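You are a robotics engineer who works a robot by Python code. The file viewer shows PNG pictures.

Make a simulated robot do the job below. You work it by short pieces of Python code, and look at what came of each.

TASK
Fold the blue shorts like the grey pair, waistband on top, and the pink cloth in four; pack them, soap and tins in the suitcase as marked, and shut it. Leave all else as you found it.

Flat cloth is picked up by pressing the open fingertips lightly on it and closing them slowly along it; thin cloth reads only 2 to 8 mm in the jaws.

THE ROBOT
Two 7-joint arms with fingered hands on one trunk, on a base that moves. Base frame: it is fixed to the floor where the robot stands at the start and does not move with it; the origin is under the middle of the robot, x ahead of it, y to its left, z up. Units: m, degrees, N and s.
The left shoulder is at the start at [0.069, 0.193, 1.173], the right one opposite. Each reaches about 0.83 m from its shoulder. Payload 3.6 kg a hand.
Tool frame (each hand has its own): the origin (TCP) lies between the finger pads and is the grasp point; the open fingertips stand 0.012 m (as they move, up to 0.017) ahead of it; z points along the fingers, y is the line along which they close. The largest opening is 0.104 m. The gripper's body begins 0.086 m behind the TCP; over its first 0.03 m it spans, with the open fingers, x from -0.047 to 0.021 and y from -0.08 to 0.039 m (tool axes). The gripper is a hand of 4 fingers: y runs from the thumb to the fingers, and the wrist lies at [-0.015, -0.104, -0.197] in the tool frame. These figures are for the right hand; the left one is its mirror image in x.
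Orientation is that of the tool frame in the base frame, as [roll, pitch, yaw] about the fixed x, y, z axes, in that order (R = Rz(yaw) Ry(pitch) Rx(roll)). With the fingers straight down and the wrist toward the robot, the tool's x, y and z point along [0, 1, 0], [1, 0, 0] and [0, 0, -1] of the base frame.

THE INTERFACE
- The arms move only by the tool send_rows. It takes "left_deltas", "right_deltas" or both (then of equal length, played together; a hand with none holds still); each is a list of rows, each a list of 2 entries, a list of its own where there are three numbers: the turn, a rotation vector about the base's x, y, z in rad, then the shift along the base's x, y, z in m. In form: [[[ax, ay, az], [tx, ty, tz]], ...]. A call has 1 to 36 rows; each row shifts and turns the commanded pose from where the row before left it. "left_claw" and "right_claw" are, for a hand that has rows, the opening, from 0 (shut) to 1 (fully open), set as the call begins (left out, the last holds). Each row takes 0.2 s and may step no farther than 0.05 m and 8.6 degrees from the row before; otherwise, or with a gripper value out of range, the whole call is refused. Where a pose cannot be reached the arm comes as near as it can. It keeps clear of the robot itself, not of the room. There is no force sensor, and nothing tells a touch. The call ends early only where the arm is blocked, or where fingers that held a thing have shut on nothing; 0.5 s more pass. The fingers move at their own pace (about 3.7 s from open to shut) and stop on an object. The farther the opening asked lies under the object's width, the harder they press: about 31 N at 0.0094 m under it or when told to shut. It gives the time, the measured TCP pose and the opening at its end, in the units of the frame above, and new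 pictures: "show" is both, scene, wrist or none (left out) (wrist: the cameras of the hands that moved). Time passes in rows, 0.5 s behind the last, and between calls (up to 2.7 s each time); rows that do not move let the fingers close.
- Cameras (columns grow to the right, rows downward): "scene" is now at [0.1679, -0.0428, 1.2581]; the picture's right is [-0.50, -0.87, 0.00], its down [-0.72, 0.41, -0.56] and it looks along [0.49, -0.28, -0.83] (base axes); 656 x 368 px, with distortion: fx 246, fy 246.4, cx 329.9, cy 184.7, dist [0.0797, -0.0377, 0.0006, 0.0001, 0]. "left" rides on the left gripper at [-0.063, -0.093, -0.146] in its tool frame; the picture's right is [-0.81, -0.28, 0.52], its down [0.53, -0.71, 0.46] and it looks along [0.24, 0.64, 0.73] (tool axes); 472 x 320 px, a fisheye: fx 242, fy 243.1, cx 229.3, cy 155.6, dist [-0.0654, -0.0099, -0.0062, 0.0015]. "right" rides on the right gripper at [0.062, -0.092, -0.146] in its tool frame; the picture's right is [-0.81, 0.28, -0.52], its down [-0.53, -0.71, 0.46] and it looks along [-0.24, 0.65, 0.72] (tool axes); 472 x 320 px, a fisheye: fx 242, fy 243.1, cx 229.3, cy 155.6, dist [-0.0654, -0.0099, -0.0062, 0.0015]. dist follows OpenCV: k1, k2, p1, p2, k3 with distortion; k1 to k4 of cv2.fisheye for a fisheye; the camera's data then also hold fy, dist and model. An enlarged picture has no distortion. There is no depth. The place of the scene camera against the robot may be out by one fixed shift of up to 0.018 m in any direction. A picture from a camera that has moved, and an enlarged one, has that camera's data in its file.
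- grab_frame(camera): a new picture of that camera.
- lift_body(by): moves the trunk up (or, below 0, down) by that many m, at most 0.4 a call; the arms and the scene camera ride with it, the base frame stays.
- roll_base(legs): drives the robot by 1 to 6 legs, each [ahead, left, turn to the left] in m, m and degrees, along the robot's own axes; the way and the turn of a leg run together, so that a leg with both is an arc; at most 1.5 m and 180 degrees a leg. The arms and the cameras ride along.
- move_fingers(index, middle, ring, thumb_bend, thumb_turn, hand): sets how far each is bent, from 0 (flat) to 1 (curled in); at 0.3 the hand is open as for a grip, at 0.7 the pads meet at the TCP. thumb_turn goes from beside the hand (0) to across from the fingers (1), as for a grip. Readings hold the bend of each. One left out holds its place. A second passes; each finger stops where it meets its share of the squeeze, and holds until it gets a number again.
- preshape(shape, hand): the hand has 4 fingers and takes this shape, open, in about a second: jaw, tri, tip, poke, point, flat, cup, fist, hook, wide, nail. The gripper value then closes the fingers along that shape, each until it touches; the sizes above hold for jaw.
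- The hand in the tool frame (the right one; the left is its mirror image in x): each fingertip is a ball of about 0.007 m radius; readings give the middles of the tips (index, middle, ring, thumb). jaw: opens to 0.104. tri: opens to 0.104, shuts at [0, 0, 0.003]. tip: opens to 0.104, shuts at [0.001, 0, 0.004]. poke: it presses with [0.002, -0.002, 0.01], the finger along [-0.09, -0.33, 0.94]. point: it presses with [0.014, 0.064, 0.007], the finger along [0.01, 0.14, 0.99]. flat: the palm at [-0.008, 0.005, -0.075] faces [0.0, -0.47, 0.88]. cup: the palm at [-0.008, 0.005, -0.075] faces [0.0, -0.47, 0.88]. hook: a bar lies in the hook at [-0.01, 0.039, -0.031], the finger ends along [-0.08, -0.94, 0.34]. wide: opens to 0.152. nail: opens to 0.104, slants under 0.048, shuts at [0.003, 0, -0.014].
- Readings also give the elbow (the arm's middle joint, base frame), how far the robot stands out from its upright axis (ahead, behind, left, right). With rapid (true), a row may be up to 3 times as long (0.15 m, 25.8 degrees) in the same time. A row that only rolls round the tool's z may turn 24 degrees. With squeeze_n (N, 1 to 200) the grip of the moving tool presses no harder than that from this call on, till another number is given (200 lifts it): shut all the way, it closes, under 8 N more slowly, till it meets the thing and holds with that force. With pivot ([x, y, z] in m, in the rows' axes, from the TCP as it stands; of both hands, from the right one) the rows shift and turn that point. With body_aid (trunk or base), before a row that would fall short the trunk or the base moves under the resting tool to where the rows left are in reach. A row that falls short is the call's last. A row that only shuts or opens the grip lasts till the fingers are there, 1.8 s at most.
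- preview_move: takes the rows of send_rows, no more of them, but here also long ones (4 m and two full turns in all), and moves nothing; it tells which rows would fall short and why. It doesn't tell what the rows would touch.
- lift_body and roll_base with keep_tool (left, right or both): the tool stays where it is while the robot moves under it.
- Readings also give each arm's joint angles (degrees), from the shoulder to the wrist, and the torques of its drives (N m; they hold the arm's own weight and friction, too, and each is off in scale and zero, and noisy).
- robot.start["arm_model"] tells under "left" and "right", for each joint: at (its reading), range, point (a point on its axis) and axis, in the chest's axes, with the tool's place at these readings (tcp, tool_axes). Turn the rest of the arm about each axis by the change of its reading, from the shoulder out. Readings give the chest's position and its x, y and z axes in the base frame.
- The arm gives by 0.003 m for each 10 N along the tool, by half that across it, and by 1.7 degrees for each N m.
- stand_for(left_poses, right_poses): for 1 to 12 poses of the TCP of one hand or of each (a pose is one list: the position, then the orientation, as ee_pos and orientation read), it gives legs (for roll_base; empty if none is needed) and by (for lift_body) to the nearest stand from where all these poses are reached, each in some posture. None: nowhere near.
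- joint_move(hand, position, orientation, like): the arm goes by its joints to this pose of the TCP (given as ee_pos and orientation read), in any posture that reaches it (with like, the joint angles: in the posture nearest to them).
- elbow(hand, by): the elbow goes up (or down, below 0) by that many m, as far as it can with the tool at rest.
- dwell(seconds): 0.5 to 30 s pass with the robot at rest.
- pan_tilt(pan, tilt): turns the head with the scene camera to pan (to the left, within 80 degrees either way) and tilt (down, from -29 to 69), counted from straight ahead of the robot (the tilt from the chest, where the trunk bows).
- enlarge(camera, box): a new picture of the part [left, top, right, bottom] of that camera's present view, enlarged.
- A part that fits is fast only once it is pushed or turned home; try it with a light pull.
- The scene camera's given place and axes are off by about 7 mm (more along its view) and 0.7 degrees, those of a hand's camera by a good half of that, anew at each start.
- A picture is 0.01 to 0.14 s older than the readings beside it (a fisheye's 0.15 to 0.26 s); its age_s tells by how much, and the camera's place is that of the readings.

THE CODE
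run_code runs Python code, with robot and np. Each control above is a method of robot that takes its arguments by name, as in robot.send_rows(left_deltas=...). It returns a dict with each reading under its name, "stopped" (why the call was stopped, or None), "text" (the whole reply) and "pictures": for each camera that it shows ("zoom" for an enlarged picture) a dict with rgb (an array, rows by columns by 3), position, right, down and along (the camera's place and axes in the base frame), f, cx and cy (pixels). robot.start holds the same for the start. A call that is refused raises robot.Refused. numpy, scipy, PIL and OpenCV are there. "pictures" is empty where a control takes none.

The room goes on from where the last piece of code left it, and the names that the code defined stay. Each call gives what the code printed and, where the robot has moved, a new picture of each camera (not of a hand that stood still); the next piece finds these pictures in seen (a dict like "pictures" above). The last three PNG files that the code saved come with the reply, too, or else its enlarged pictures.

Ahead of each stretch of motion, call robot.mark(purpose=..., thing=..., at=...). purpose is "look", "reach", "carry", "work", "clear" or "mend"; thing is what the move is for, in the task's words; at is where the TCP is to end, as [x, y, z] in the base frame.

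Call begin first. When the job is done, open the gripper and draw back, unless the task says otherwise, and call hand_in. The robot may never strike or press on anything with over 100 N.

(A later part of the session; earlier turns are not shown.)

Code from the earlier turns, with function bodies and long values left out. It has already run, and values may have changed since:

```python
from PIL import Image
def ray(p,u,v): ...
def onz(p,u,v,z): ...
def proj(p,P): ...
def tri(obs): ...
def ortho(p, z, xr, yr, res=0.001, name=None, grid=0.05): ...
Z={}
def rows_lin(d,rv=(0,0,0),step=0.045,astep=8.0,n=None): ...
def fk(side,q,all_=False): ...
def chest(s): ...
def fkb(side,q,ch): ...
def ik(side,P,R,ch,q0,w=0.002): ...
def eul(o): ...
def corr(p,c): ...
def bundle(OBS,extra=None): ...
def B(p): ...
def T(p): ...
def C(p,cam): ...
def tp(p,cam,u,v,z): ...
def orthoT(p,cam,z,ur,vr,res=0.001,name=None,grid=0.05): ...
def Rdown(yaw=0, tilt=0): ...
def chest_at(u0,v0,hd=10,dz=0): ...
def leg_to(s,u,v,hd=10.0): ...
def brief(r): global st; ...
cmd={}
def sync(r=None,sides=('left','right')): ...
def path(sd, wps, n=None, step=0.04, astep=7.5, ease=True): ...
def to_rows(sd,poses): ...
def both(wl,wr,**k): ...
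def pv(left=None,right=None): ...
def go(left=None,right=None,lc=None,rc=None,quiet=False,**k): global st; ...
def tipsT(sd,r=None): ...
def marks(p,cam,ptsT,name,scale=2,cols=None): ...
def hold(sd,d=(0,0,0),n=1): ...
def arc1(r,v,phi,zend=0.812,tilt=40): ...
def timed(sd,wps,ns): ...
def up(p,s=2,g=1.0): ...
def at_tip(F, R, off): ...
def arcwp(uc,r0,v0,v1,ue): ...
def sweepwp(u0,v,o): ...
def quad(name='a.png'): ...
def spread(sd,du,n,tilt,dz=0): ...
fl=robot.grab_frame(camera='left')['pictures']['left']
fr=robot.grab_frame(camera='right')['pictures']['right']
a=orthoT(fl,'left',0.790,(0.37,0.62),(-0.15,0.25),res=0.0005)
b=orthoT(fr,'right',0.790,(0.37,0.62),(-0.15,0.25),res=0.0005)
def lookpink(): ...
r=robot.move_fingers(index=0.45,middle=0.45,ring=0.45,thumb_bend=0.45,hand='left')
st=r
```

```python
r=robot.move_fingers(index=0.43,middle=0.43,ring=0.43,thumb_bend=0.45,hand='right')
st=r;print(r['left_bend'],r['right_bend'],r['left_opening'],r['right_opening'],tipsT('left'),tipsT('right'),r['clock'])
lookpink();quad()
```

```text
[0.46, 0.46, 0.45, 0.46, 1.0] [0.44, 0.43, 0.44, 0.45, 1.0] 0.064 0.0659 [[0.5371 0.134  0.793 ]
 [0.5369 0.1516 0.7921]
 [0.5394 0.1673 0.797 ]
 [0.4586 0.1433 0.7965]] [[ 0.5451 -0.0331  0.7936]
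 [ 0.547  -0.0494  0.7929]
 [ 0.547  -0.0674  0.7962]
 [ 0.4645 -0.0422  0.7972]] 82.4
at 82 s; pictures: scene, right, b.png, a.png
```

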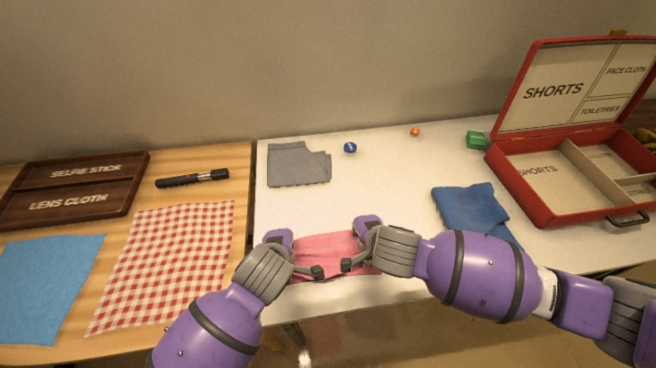

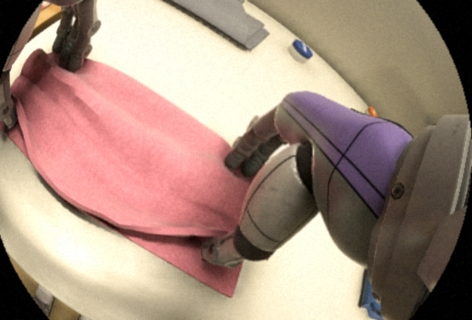

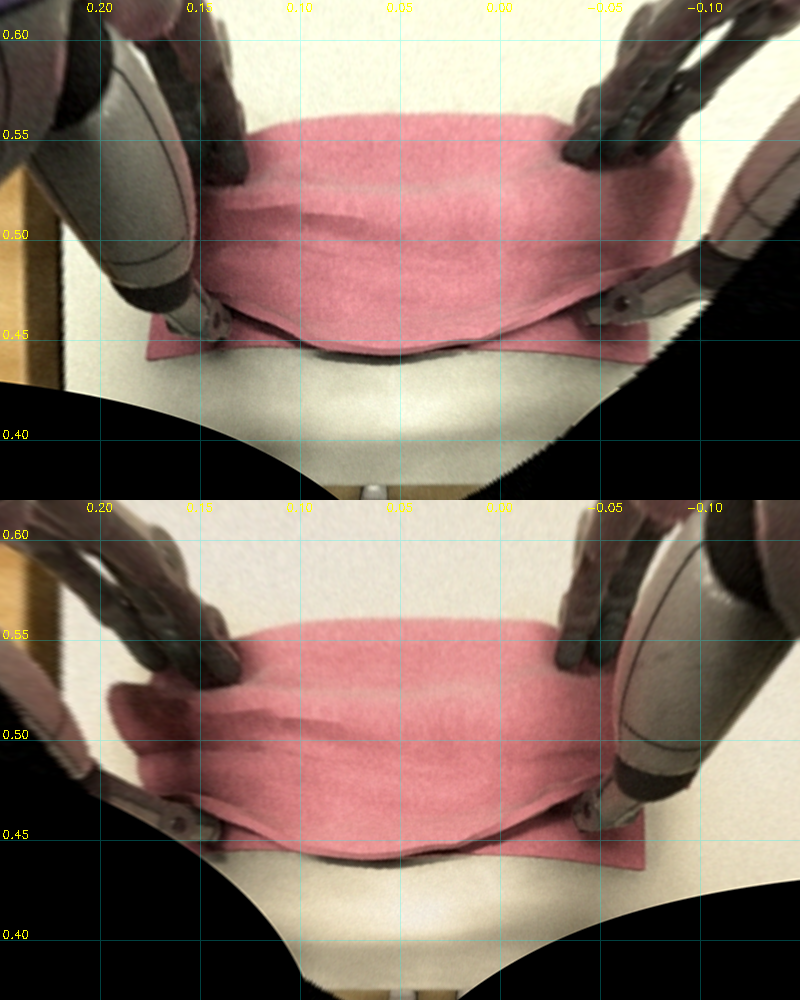

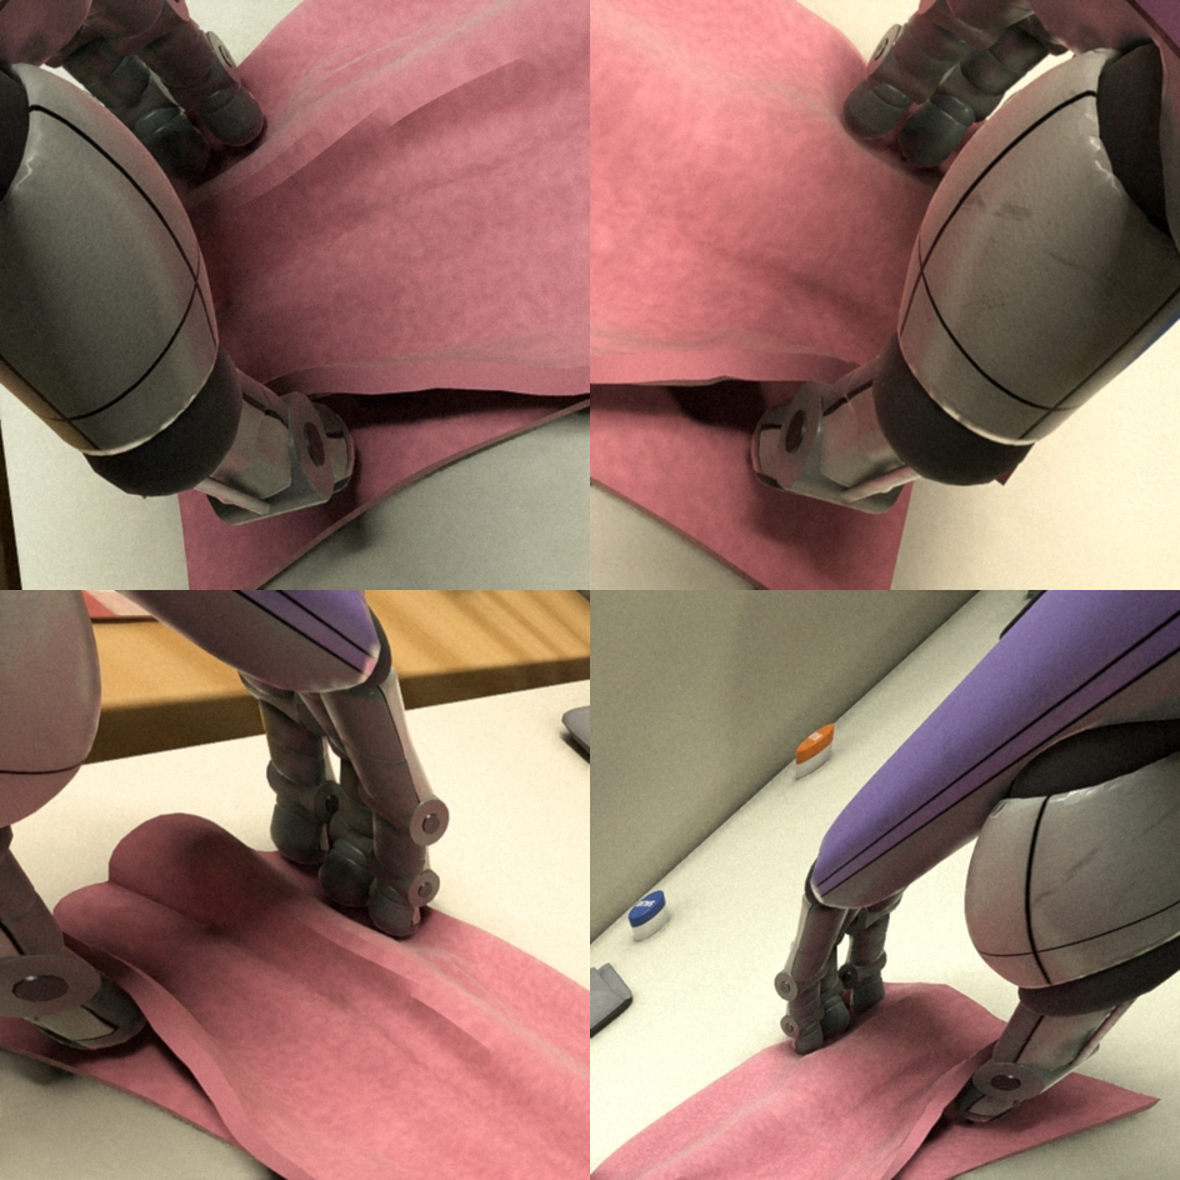

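```python
robot.mark(purpose='clear',thing='pink cloth',at=list(B([0.49,-0.06,0.88])))
pl=T(cmd['left'][0]);pr=T(cmd['right'][0])
L=timed('left',[(pl+[-0.008,0,0.014],Rdown(0,-5)),(pl+[-0.018,0.005,0.04],Rdown(0,-5)),([0.49,0.21,0.875],Rdown(0,0))],[2,2,3])
R=timed('right',[(pr+[-0.008,0,0.014],Rdown(0,-5)),(pr+[-0.018,-0.003,0.04],Rdown(6,-5)),([0.49,-0.07,0.875],Rdown(28,0))],[2,2,3])
p=pv(L,R)
r=go(L,R,show='both')
Z['t']=robot.enlarge(camera='scene',box=[245,210,405,310])['pictures']['zoom']
up(Z['t'],2).save('a.png')
orthoT(Z['t'],'scene',0.790,(0.37,0.62),(-0.15,0.25),res=0.0005,name='c.png');
lookpink()
```

```text
every row is in reach
left fingertips at the last pose, as now bent (base frame): [[0.485, 0.293, 0.87], [0.482, 0.31, 0.87], [0.481, 0.326, 0.874], [0.406, 0.288, 0.872]]
right fingertips at the last pose, as now bent (base frame): [[0.522, 0.046, 0.871], [0.534, 0.034, 0.871], [0.545, 0.02, 0.874], [0.465, -0.01, 0.872]]
left T [0.49   0.2106 0.8747] err mm [ 0.   0.6 -0.3] deg [-0.1  0.3  0.1] open 0.0651 bend [0.45, 0.45, 0.45, 0.46, 1.0]
   q [10.8, 27.4, -29.3, 128.7, -0.6, -81.7, 39.8] tau [7.23, 1.28, 1.73, 7.93, -0.27, 0.46, 0.06] elbow [0.171  0.4055 1.    ] tips [[-0.0048, 0.0388, 0.0038], [0.0107, 0.0403, 0.0037], [0.0269, 0.0405, -0.0002], [0.0031, -0.0402, 0.0034]]
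right T [ 0.4898 -0.0696  0.8748] err mm [-0.2  0.4 -0.2] deg [-0.   0.  -0.2] open 0.0673 bend [0.43, 0.43, 0.43, 0.45, 1.0]
   q [42.0, 60.4, -65.2, 126.0, 23.9, -52.3, 44.4] tau [8.11, 5.14, 4.83, 4.49, -0.17, 0.62, 0.22] elbow [ 0.2517 -0.3693  1.133 ] tips [[0.0058, 0.0417, 0.0038], [-0.0104, 0.0421, 0.004], [-0.0284, 0.0419, 0.0007], [-0.003, -0.0405, 0.0028]]
t 84.4
at 84 s; pictures: scene, right, left, a.png, c.png, b.png
```

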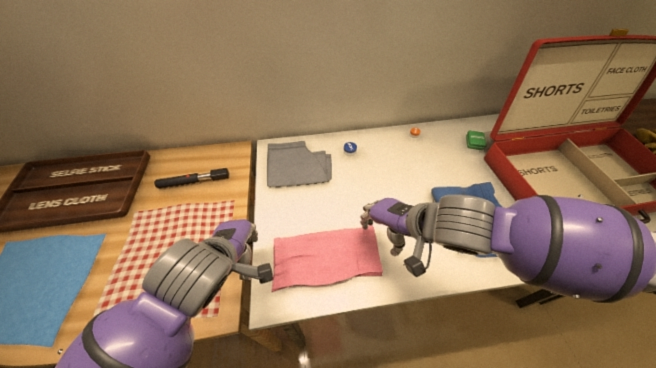

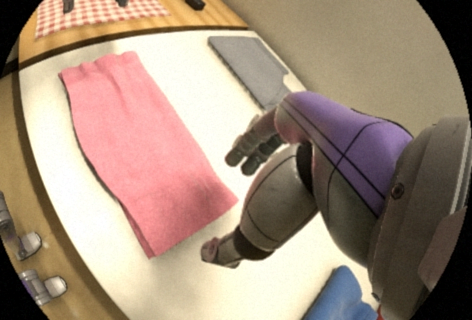

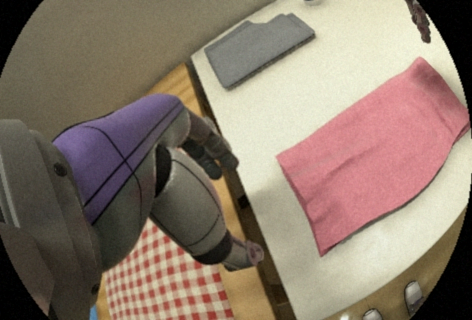

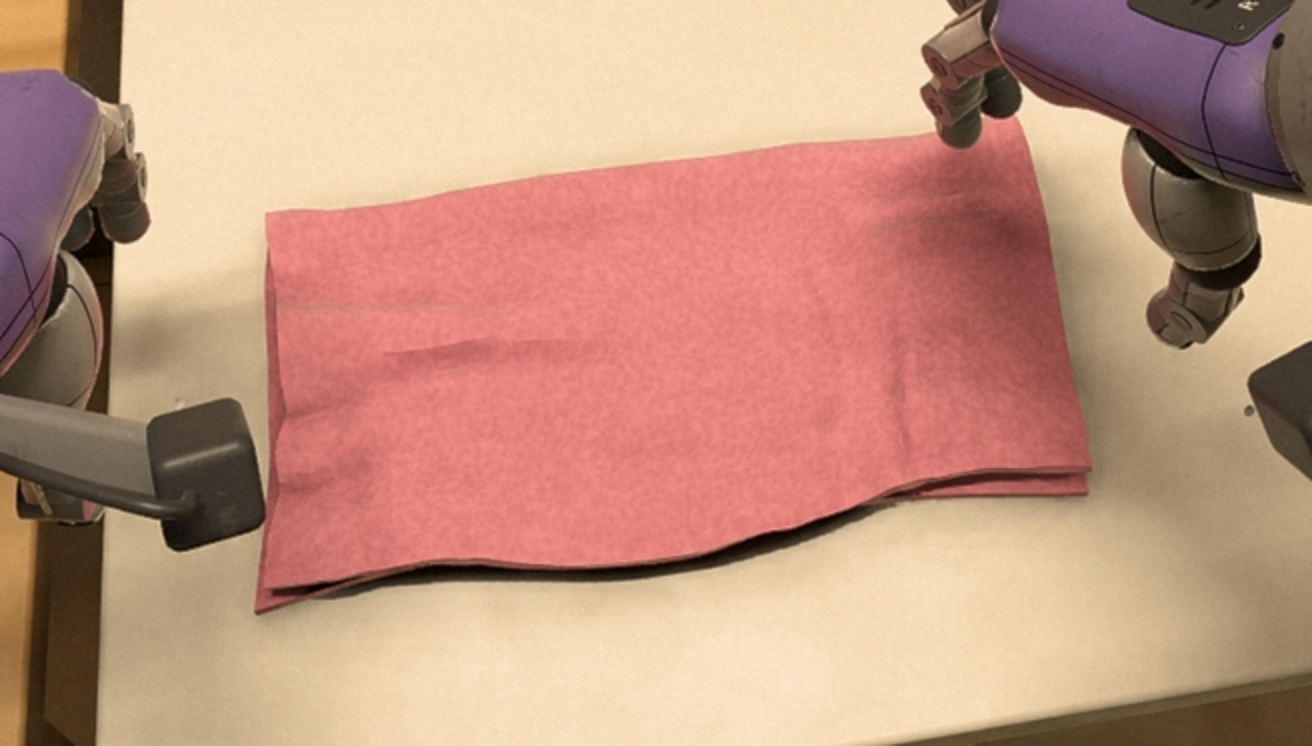

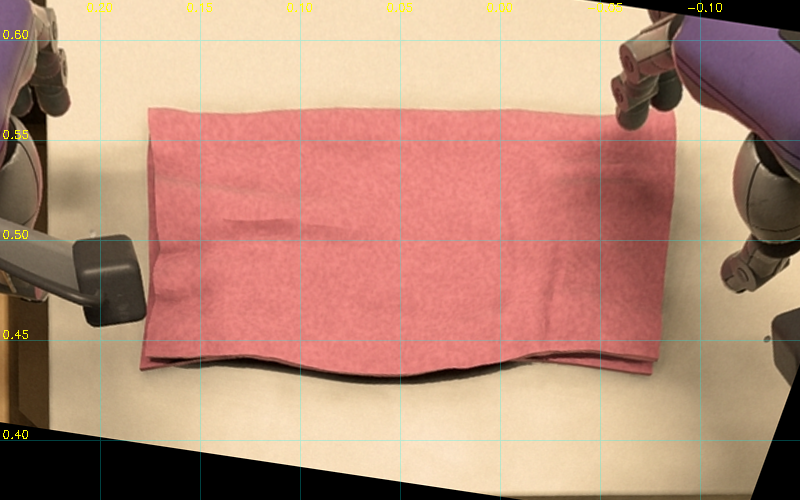

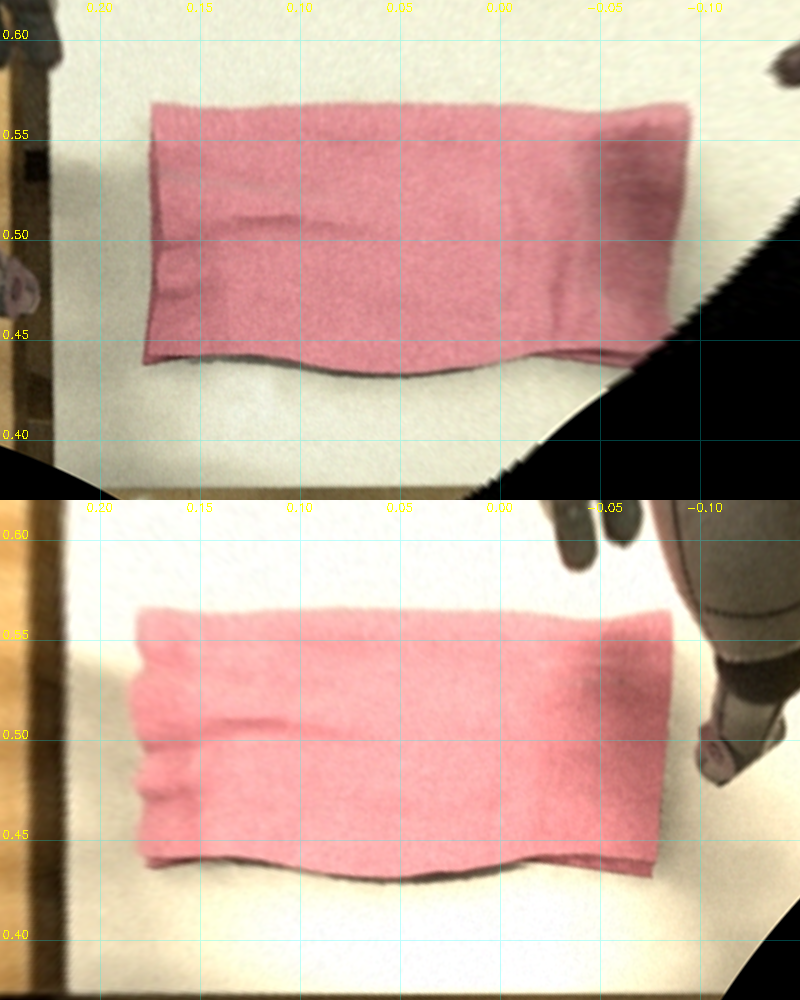

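```python
print(st['clock'])
c1,c2,a4,s0=Z['case1'],Z['case2'],Z['a4'],Z['s0_case']
Z['case3']=robot.enlarge(camera='scene',box=[470,20,656,150])['pictures']['zoom']
def tri2(obs):
    X_,e=tri([(C(p,cam),u,v) for p,cam,u,v in obs]);return T(X_),e
# case1 pixels = (x/2, (y-746)/2) of the stacked picture
print('divider top back',tri2([(c1,'scene',277.5,75.5),(s0,'scene',265.5,105)]))
print('divider top right',tri2([(c1,'scene',523,165.5),(s0,'scene',475,111.5),(Z['a6'],'right',320,200)]))
print('rim back right',tri2([(c1,'scene',421,47),(s0,'scene',368,42)]))
print('rim front right',tri2([(c1,'scene',623,224),(Z['a6'],'right',360,318)]))
print('floor back right',tri2([(c1,'scene',385,92),(s0,'scene',353,100)]))
print('floor back divider',tri2([(c1,'scene',259.5,106),(s0,'scene',260.5,145)]))
print('tab top left',tri2([(c2,'scene',322.5,5),(Z['a5'],'right',215,330)]))
print('tab top right',tri2([(c2,'scene',378,3),(Z['a5'],'right',239,358)]))
print('lid top left',tri2([(c2,'scene',98,44),(Z['a5'],'right',92,216)]))
a=orthoT(c1,'scene',0.853,(0.42,0.80),(-0.98,-0.46),res=0.0005,name='a.png')
b=orthoT(c1,'scene',0.786,(0.42,0.80),(-0.98,-0.46),res=0.0005,name='b.png')
up(Z['case3'],2).save('c.png')
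```

```text
84.4
divider top back (array([ 0.7627, -0.7655,  0.8274]), [0.0005, 0.0005])
divider top right (array([ 0.5876, -0.9341,  0.8336]), [0.0007, 0.0018, 0.0024])
rim back right (array([ 0.76  , -0.937 ,  0.8515]), [0.0011, 0.0011])
rim front right (array([ 0.4897, -0.9   ,  0.8746]), [0.0017, 0.0017])
floor back right (array([ 0.7548, -0.9294,  0.7868]), [0.0012, 0.0012])
floor back divider (array([ 0.7573, -0.7609,  0.7834]), [0.0012, 0.0012])
tab top left (array([ 0.8249, -0.6988,  1.1302]), [0.0006, 0.0006])
tab top right (array([ 0.8212, -0.7475,  1.1309]), [0.001, 0.001])
lid top left (array([ 0.8209, -0.5051,  1.1123]), [0.0011, 0.0011])
at 84 s; pictures: a.png, b.png, c.png
```

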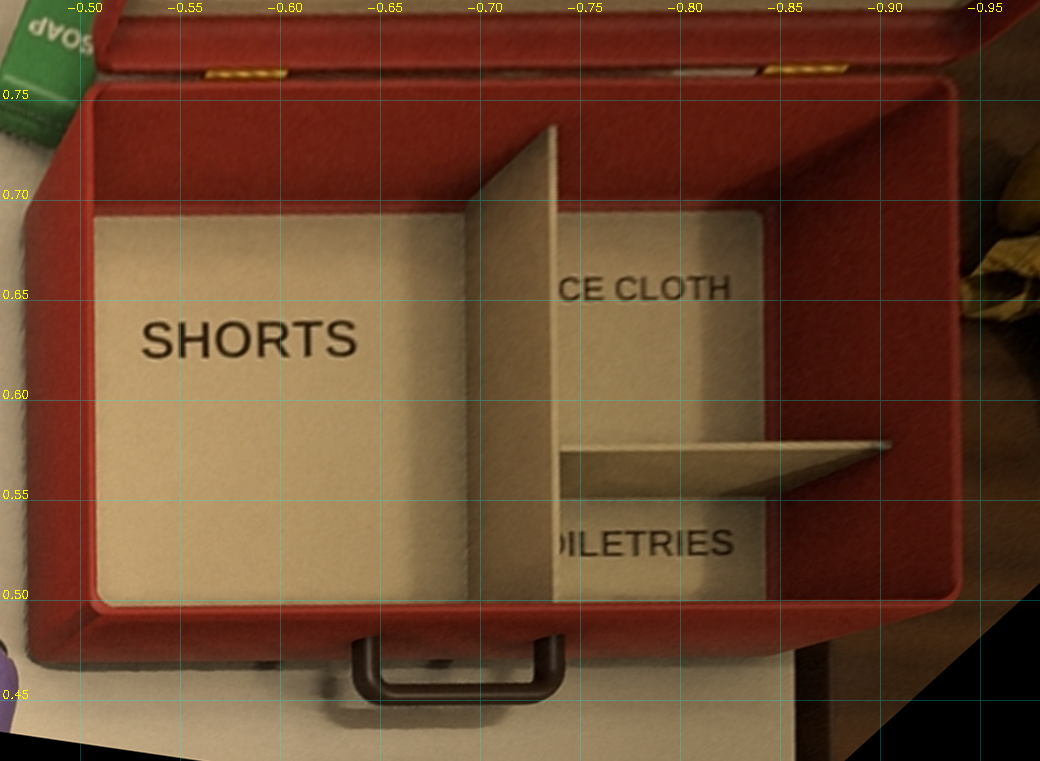

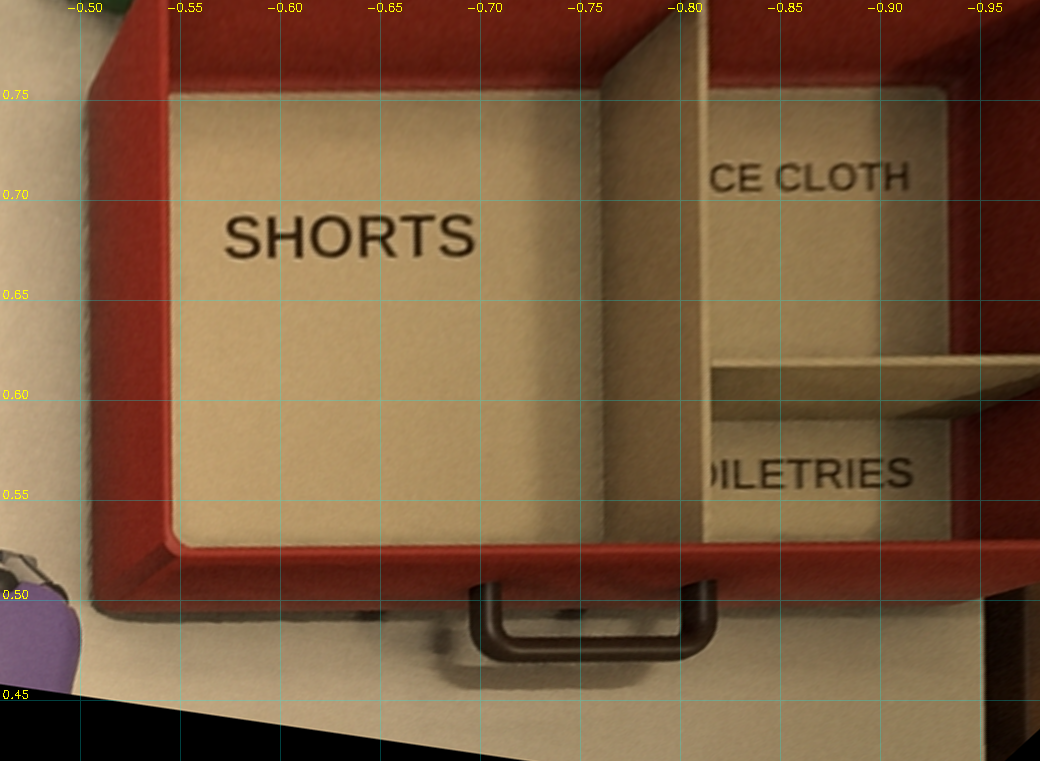

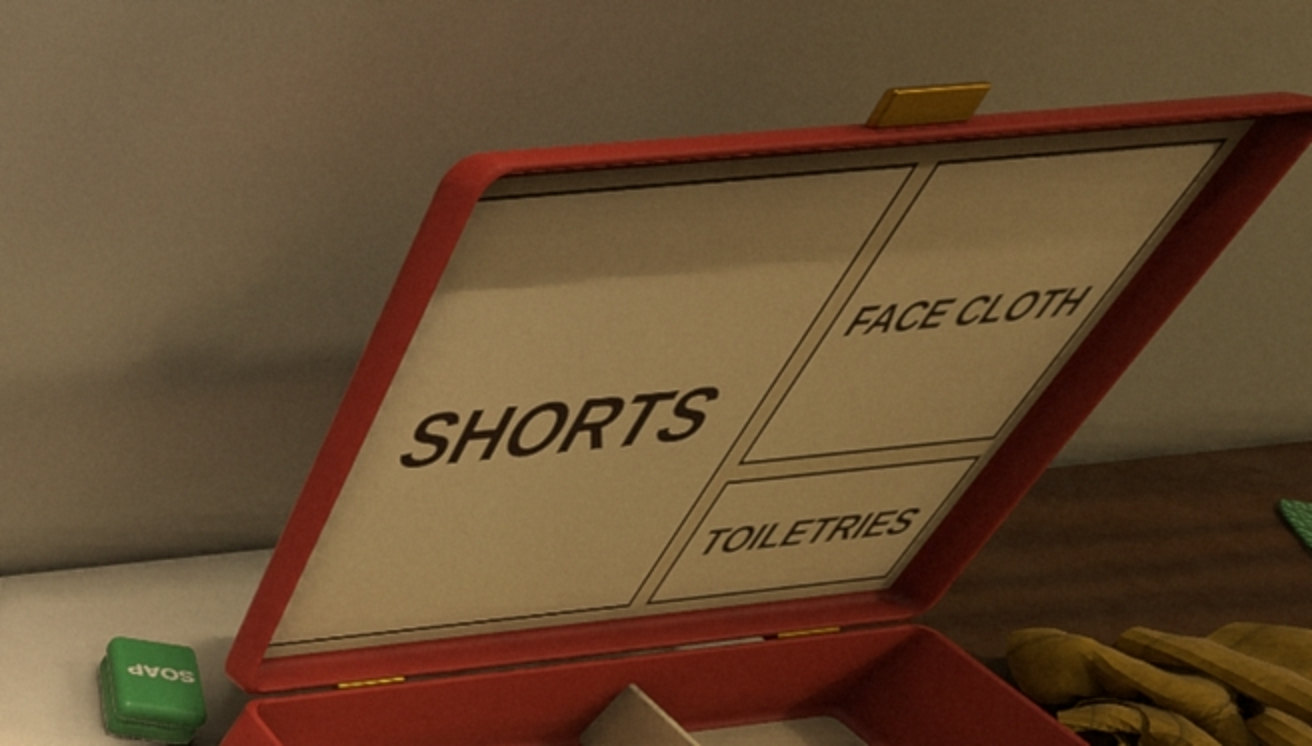

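```python
robot.mark(purpose='reach',thing='pink cloth, middle line',at=list(B([0.497,0.048,0.797])))
Rq=Rdown(90,1.2)
R=timed('right',[([0.496,0.03,0.84],Rdown(80,1)),([0.497,0.048,0.806],Rq),([0.497,0.048,0.7955],Rq)],[7,3,3])
p=pv(None,R)
if p['text'].startswith('every'):
    r=go(right=R,rc=0.45)
    print(tipsT('right'))
    fl=robot.grab_frame(camera='left')['pictures']['left']
    orthoT(fl,'left',0.790,(0.37,0.62),(-0.15,0.25),res=0.0005,name='a.png')
```

```text
every row is in reach
right fingertips at the last pose, as now bent (base frame): [[0.468, 0.174, 0.792], [0.485, 0.177, 0.792], [0.501, 0.18, 0.795], [0.491, 0.095, 0.791]]
right T [0.4973 0.0493 0.7971] err mm [0.3 1.3 1.6] deg [ 0.2  0.1 -0.1] open 0.0466 bend [0.52, 0.52, 0.51, 0.52, 1.0]
   q [62.5, 36.8, -87.2, 91.2, 84.9, -39.1, -48.5] tau [12.01, 0.61, 4.09, 3.26, 0.29, 0.43, 0.19] elbow [ 0.3596 -0.2756  1.108 ] tips [[0.0061, 0.0299, 0.0044], [-0.0112, 0.0301, 0.0036], [-0.0277, 0.0316, 0.0007], [0.0004, -0.0311, 0.0033]]
t 87.5
[[0.4913 0.0793 0.7934]
 [0.5086 0.0795 0.7942]
 [0.5251 0.0809 0.7971]
 [0.4969 0.0183 0.793 ]]
at 88 s; pictures: scene, right, a.png
```

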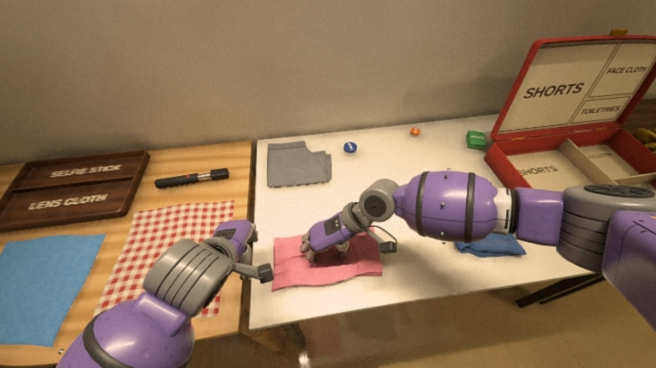

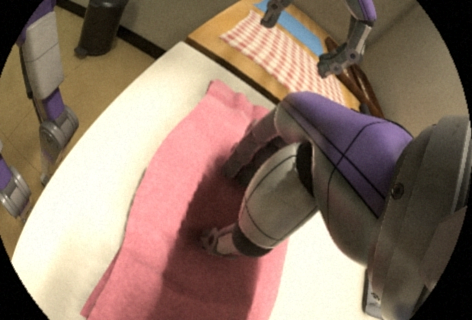

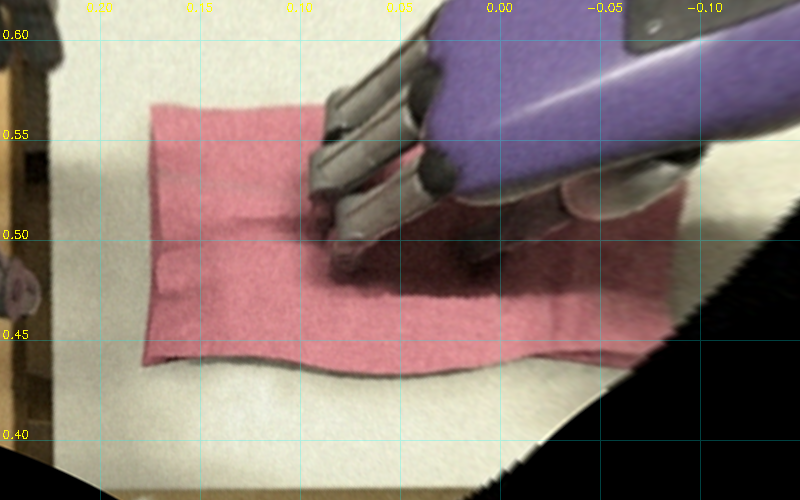

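```python
robot.mark(purpose='work',thing='pink cloth: second fold',at=list(B([0.51,-0.19,0.812])))
R=hold('right',(0,0,0),9)
r=go(right=R,rc=0)
Z['h2']=robot.enlarge(camera='right',box=[120,100,300,280])['pictures']['zoom']
R=timed('right',[([0.497,0.048,0.82],Rq),([0.499,0.04,0.90],Rdown(90,3)),([0.502,0.02,0.935],Rdown(90,6))],[2,4,3])
p=pv(None,R)
if r['right_opening']<0.02 and p['text'].startswith('every'):
    r=go(right=R)
    Z['h1']=robot.enlarge(camera='left',box=[320,10,460,170])['pictures']['zoom']
    Z['t']=robot.enlarge(camera='scene',box=[270,190,420,310])['pictures']['zoom']
    up(Z['h2'],1).save('a.png');up(Z['h1'],2).save('b.png');up(Z['t'],1).save('c.png')
```

```text
right T [0.4978 0.0491 0.7975] err mm [0.8 1.1 2. ] deg [-0.  -0.  -0.1] open 0.0 bend [0.7, 0.71, 0.72, 0.65, 1.0]
   q [62.7, 36.8, -87.3, 91.3, 84.5, -39.2, -48.0] tau [11.32, 1.37, 3.68, 3.02, 0.28, 0.23, 0.16] elbow [ 0.3596 -0.2756  1.108 ] tips [[0.0067, 0.0031, 0.0039], [-0.0096, 0.0025, 0.0044], [-0.0282, 0.0, 0.0001], [-0.0001, -0.0148, 0.0032]]
t 91.7
every row is in reach
right fingertips at the last pose, as now bent (base frame): [[0.483, 0.109, 0.931], [0.5, 0.112, 0.931], [0.518, 0.112, 0.935], [0.493, 0.093, 0.93]]
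right T [0.5023 0.0197 0.9345] err mm [ 0.3 -0.3 -0.5] deg [-0.4 -0.1 -0.2] open 0.0 bend [0.69, 0.71, 0.72, 0.66, 1.0]
   q [72.8, 50.3, -81.4, 109.8, 93.9, -47.0, -43.2] tau [13.45, 1.53, 6.0, 3.77, 0.61, 0.65, 0.24] elbow [ 0.3494 -0.3337  1.173 ] tips [[0.0067, 0.0031, 0.0039], [-0.0096, 0.0025, 0.0044], [-0.0282, 0.0, 0.0001], [-0.0009, -0.0135, 0.0025]]
t 94.0
at 94 s; pictures: scene, right, a.png, b.png, c.png
```

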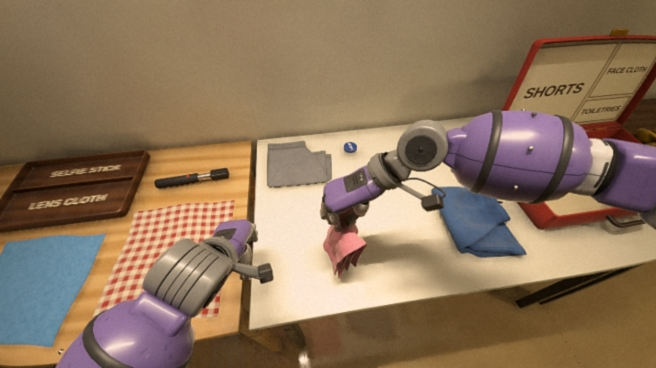

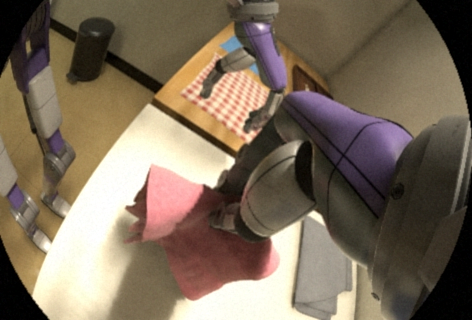

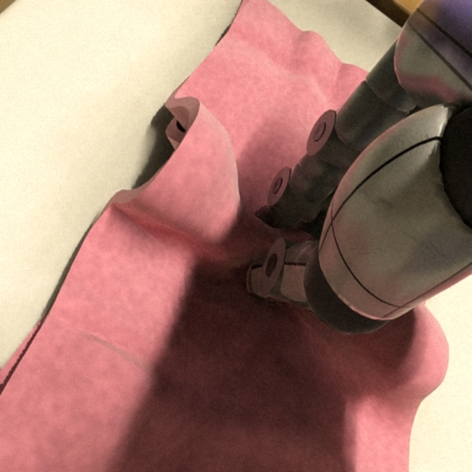

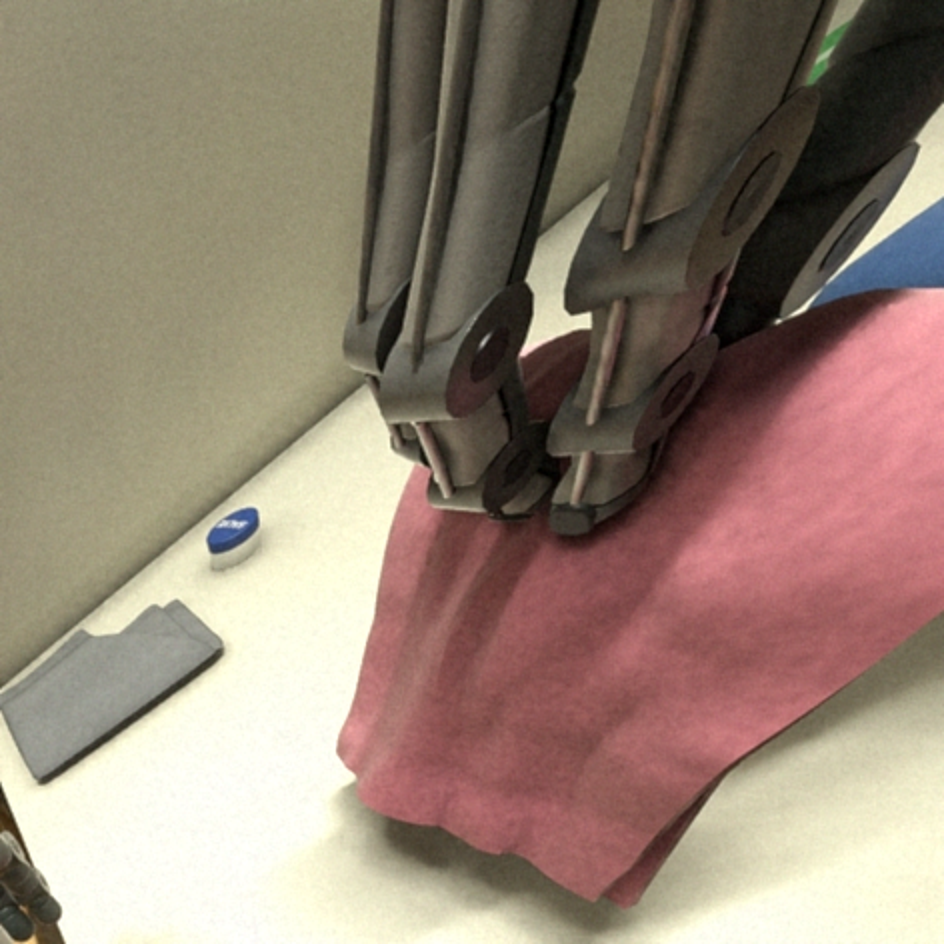

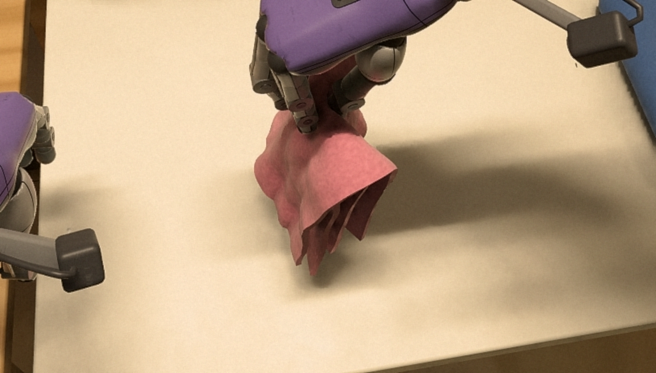

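```python
R=timed('right',[([0.504,-0.015,0.910],Rdown(90,19)),([0.506,-0.075,0.876],Rdown(90,29)),([0.508,-0.135,0.84],Rdown(90,32)),([0.51,-0.18,0.813],Rdown(90,32))],[3,4,4,4])
p=pv(None,R)
if p['text'].startswith('every'):
    r=go(right=R)
    Z['t']=robot.enlarge(camera='scene',box=[330,190,480,310])['pictures']['zoom']
    Z['h2']=robot.enlarge(camera='right',box=[100,90,280,270])['pictures']['zoom']
    up(Z['t'],2).save('a.png');up(Z['h2'],1).save('b.png')
    orthoT(Z['t'],'scene',0.795,(0.38,0.65),(-0.30,0.05),res=0.0005,name='c.png')
```

```text
every row is in reach
right fingertips at the last pose, as now bent (base frame): [[0.526, -0.085, 0.811], [0.542, -0.082, 0.811], [0.561, -0.084, 0.813], [0.535, -0.099, 0.803]]
right T [ 0.51   -0.1793  0.8129] err mm [ 0.   0.7 -0.1] deg [-0.4 -0.1 -0.2] open 0.0 bend [0.68, 0.7, 0.72, 0.66, 1.0]
   q [46.6, 46.6, -57.9, 46.5, 140.8, -82.3, -124.2] tau [11.6, 7.61, 3.19, 2.55, 0.89, -0.38, 0.26] elbow [ 0.2957 -0.3212  1.097 ] tips [[0.0069, 0.0039, 0.0049], [-0.0117, 0.0032, 0.0047], [-0.0282, 0.0, 0.0001], [-0.0012, -0.0127, 0.0034]]
t 100.1
at 100 s; pictures: scene, right, a.png, b.png, c.png
```

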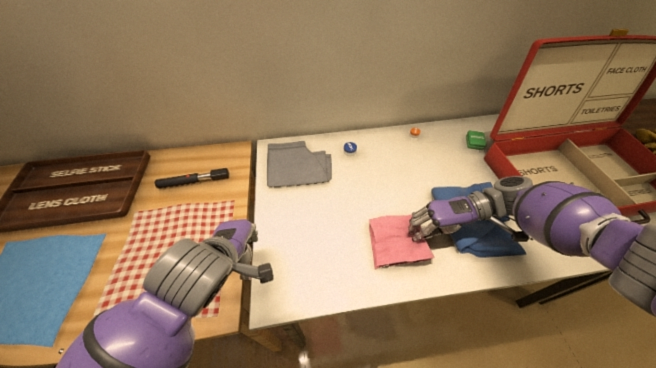

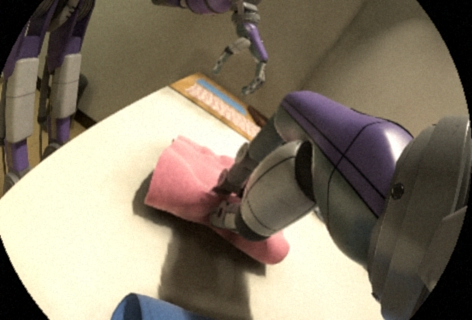

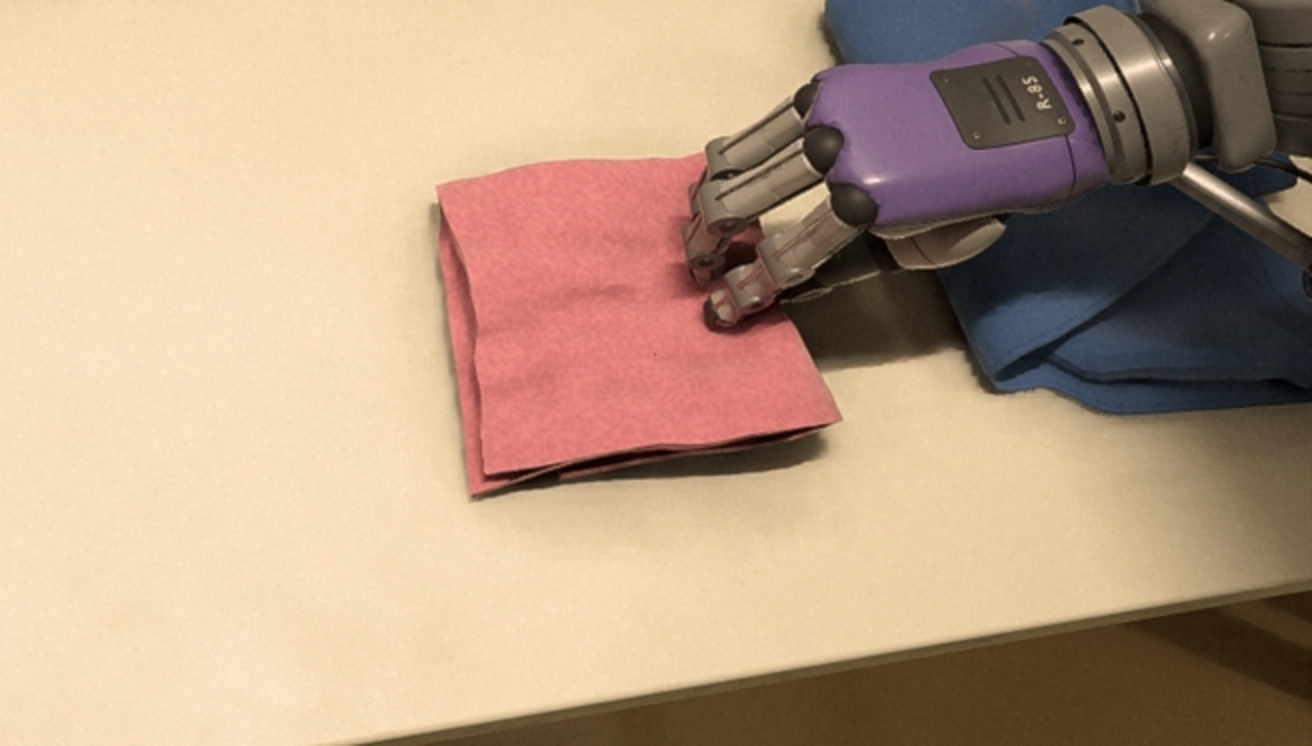

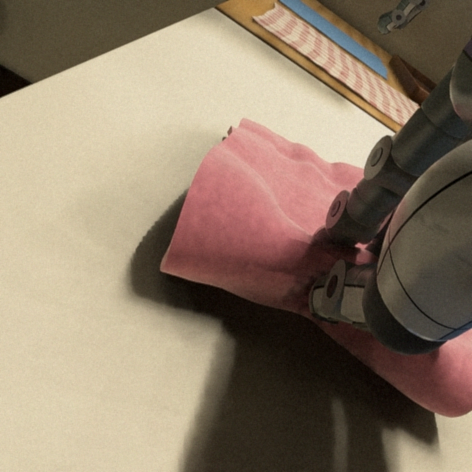

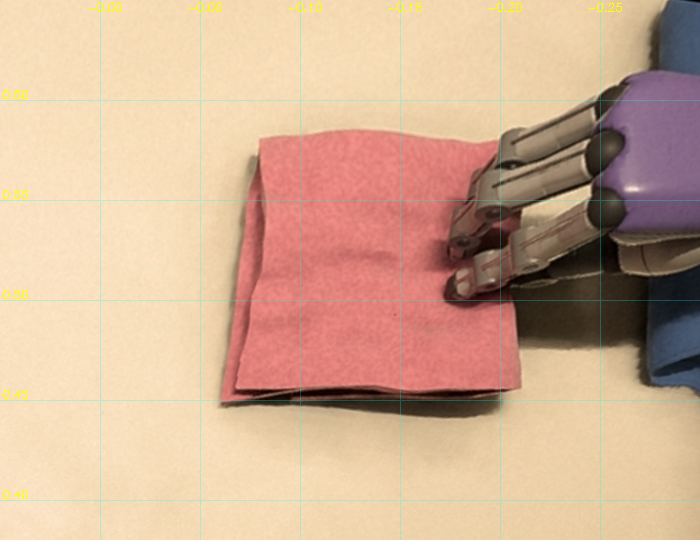

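```python
print(proj(C(fl,'left'),[B([0.45,-0.07,0.79]),B([0.58,-0.08,0.79])]))
Z['h1']=robot.enlarge(camera='left',box=[400,20,472,130])['pictures']['zoom']
Z['t']=robot.enlarge(camera='scene',box=[360,235,440,280])['pictures']['zoom']
up(Z['t'],2,0.7).save('a.png');up(Z['h1'],2,0.8).save('b.png')
```

```text
[[465.4945 117.1858]
 [409.4259  54.3949]]
at 100 s; pictures: a.png, b.png
```

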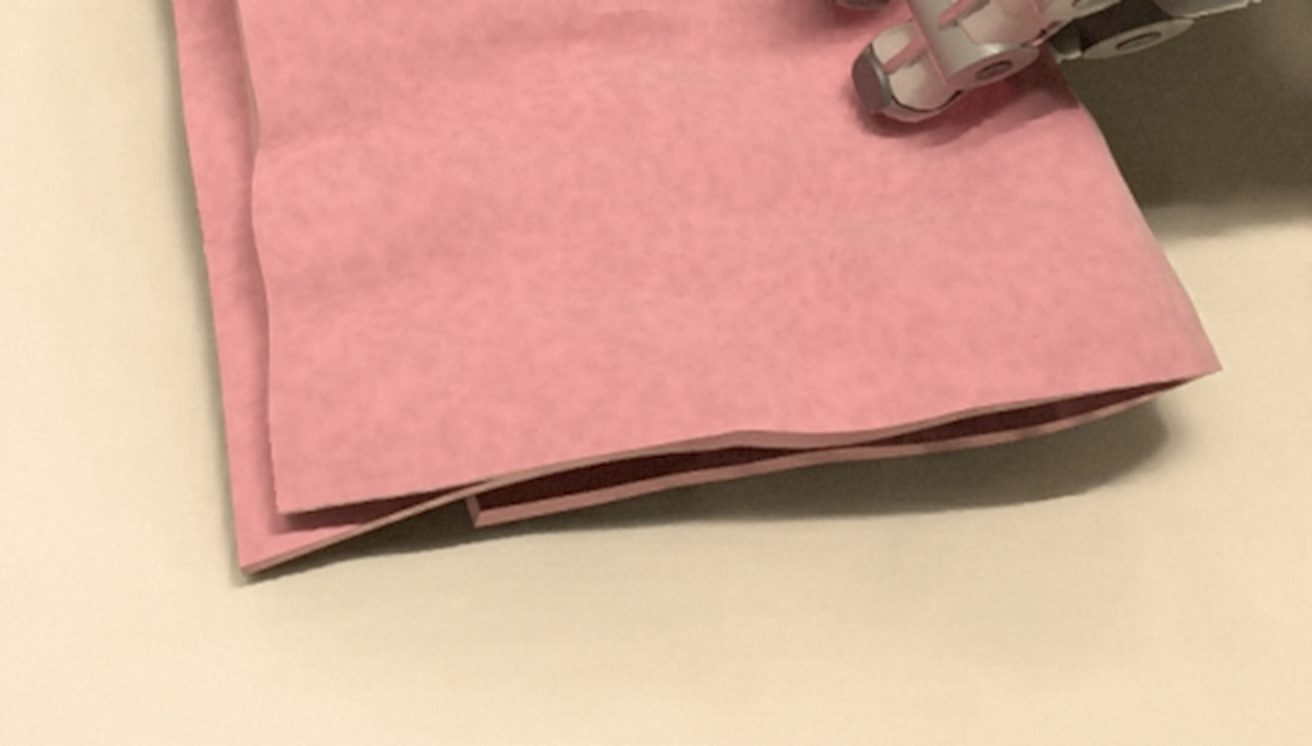

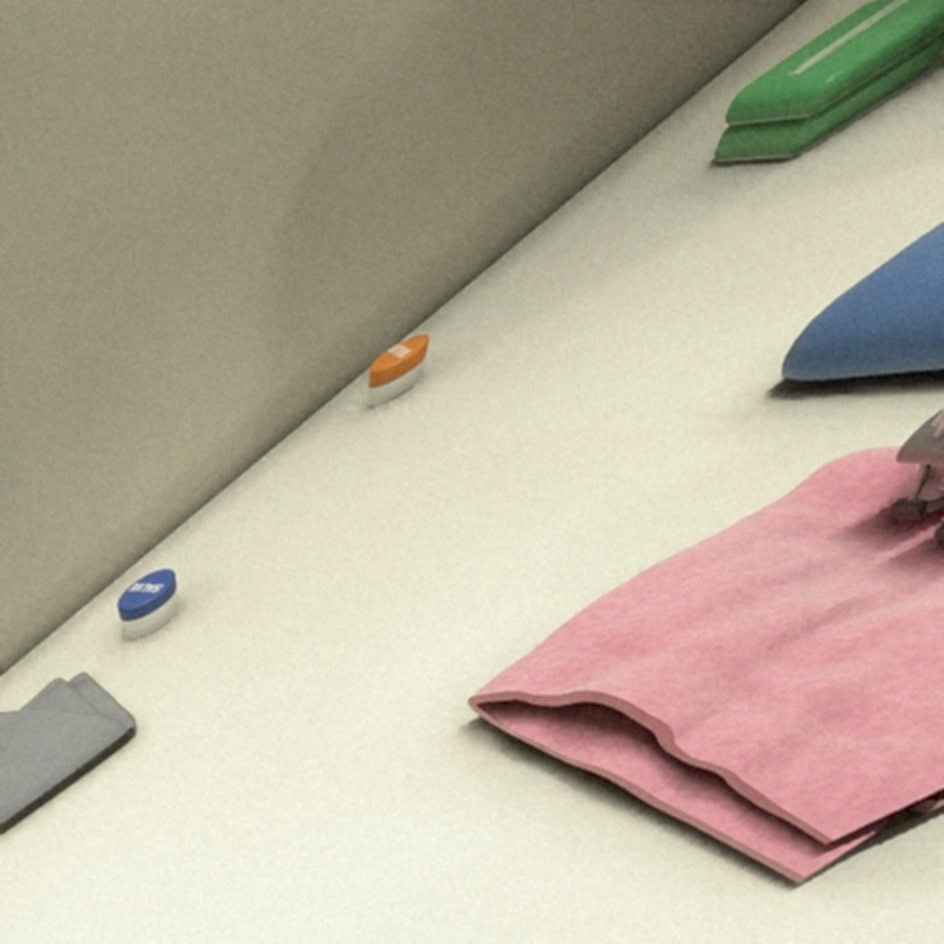

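```python
robot.mark(purpose='clear',thing='pink cloth',at=list(B([0.555,-0.27,0.88])))
R=timed('right',[([0.51,-0.186,0.815],Rdown(90,32)),([0.512,-0.225,0.832],Rdown(90,26)),([0.555,-0.265,0.885],Rdown(90,0))],[2,3,5])
p=pv(None,R)
if p['text'].startswith('every'):
    r=go(right=R,rc=0.3)
    Z['t']=robot.enlarge(camera='scene',box=[350,190,500,300])['pictures']['zoom']
    up(Z['t'],2).save('a.png')
    orthoT(Z['t'],'scene',0.795,(0.38,0.65),(-0.30,0.05),res=0.0005,name='c.png')
```

```text
every row is in reach
right fingertips at the last pose, as now bent (base frame): [[0.585, -0.161, 0.879], [0.604, -0.158, 0.879], [0.62, -0.159, 0.884], [0.596, -0.177, 0.881]]
right T [ 0.5554 -0.2645  0.8847] err mm [ 0.4  0.5 -0.3] deg [-0.2  0.1 -0.3] open 0.0326 bend [0.58, 0.58, 0.58, 0.56, 1.0]
   q [63.6, 61.0, -67.1, 69.6, 115.8, -71.2, -96.0] tau [12.87, 6.09, 5.53, 1.99, 0.76, -0.03, 0.23] elbow [ 0.298  -0.3714  1.18  ] tips [[0.0064, 0.0223, 0.0039], [-0.0109, 0.023, 0.0045], [-0.0271, 0.0228, 0.0007], [-0.0001, -0.0245, 0.0037]]
t 102.6
at 103 s; pictures: scene, right, a.png, c.png
```

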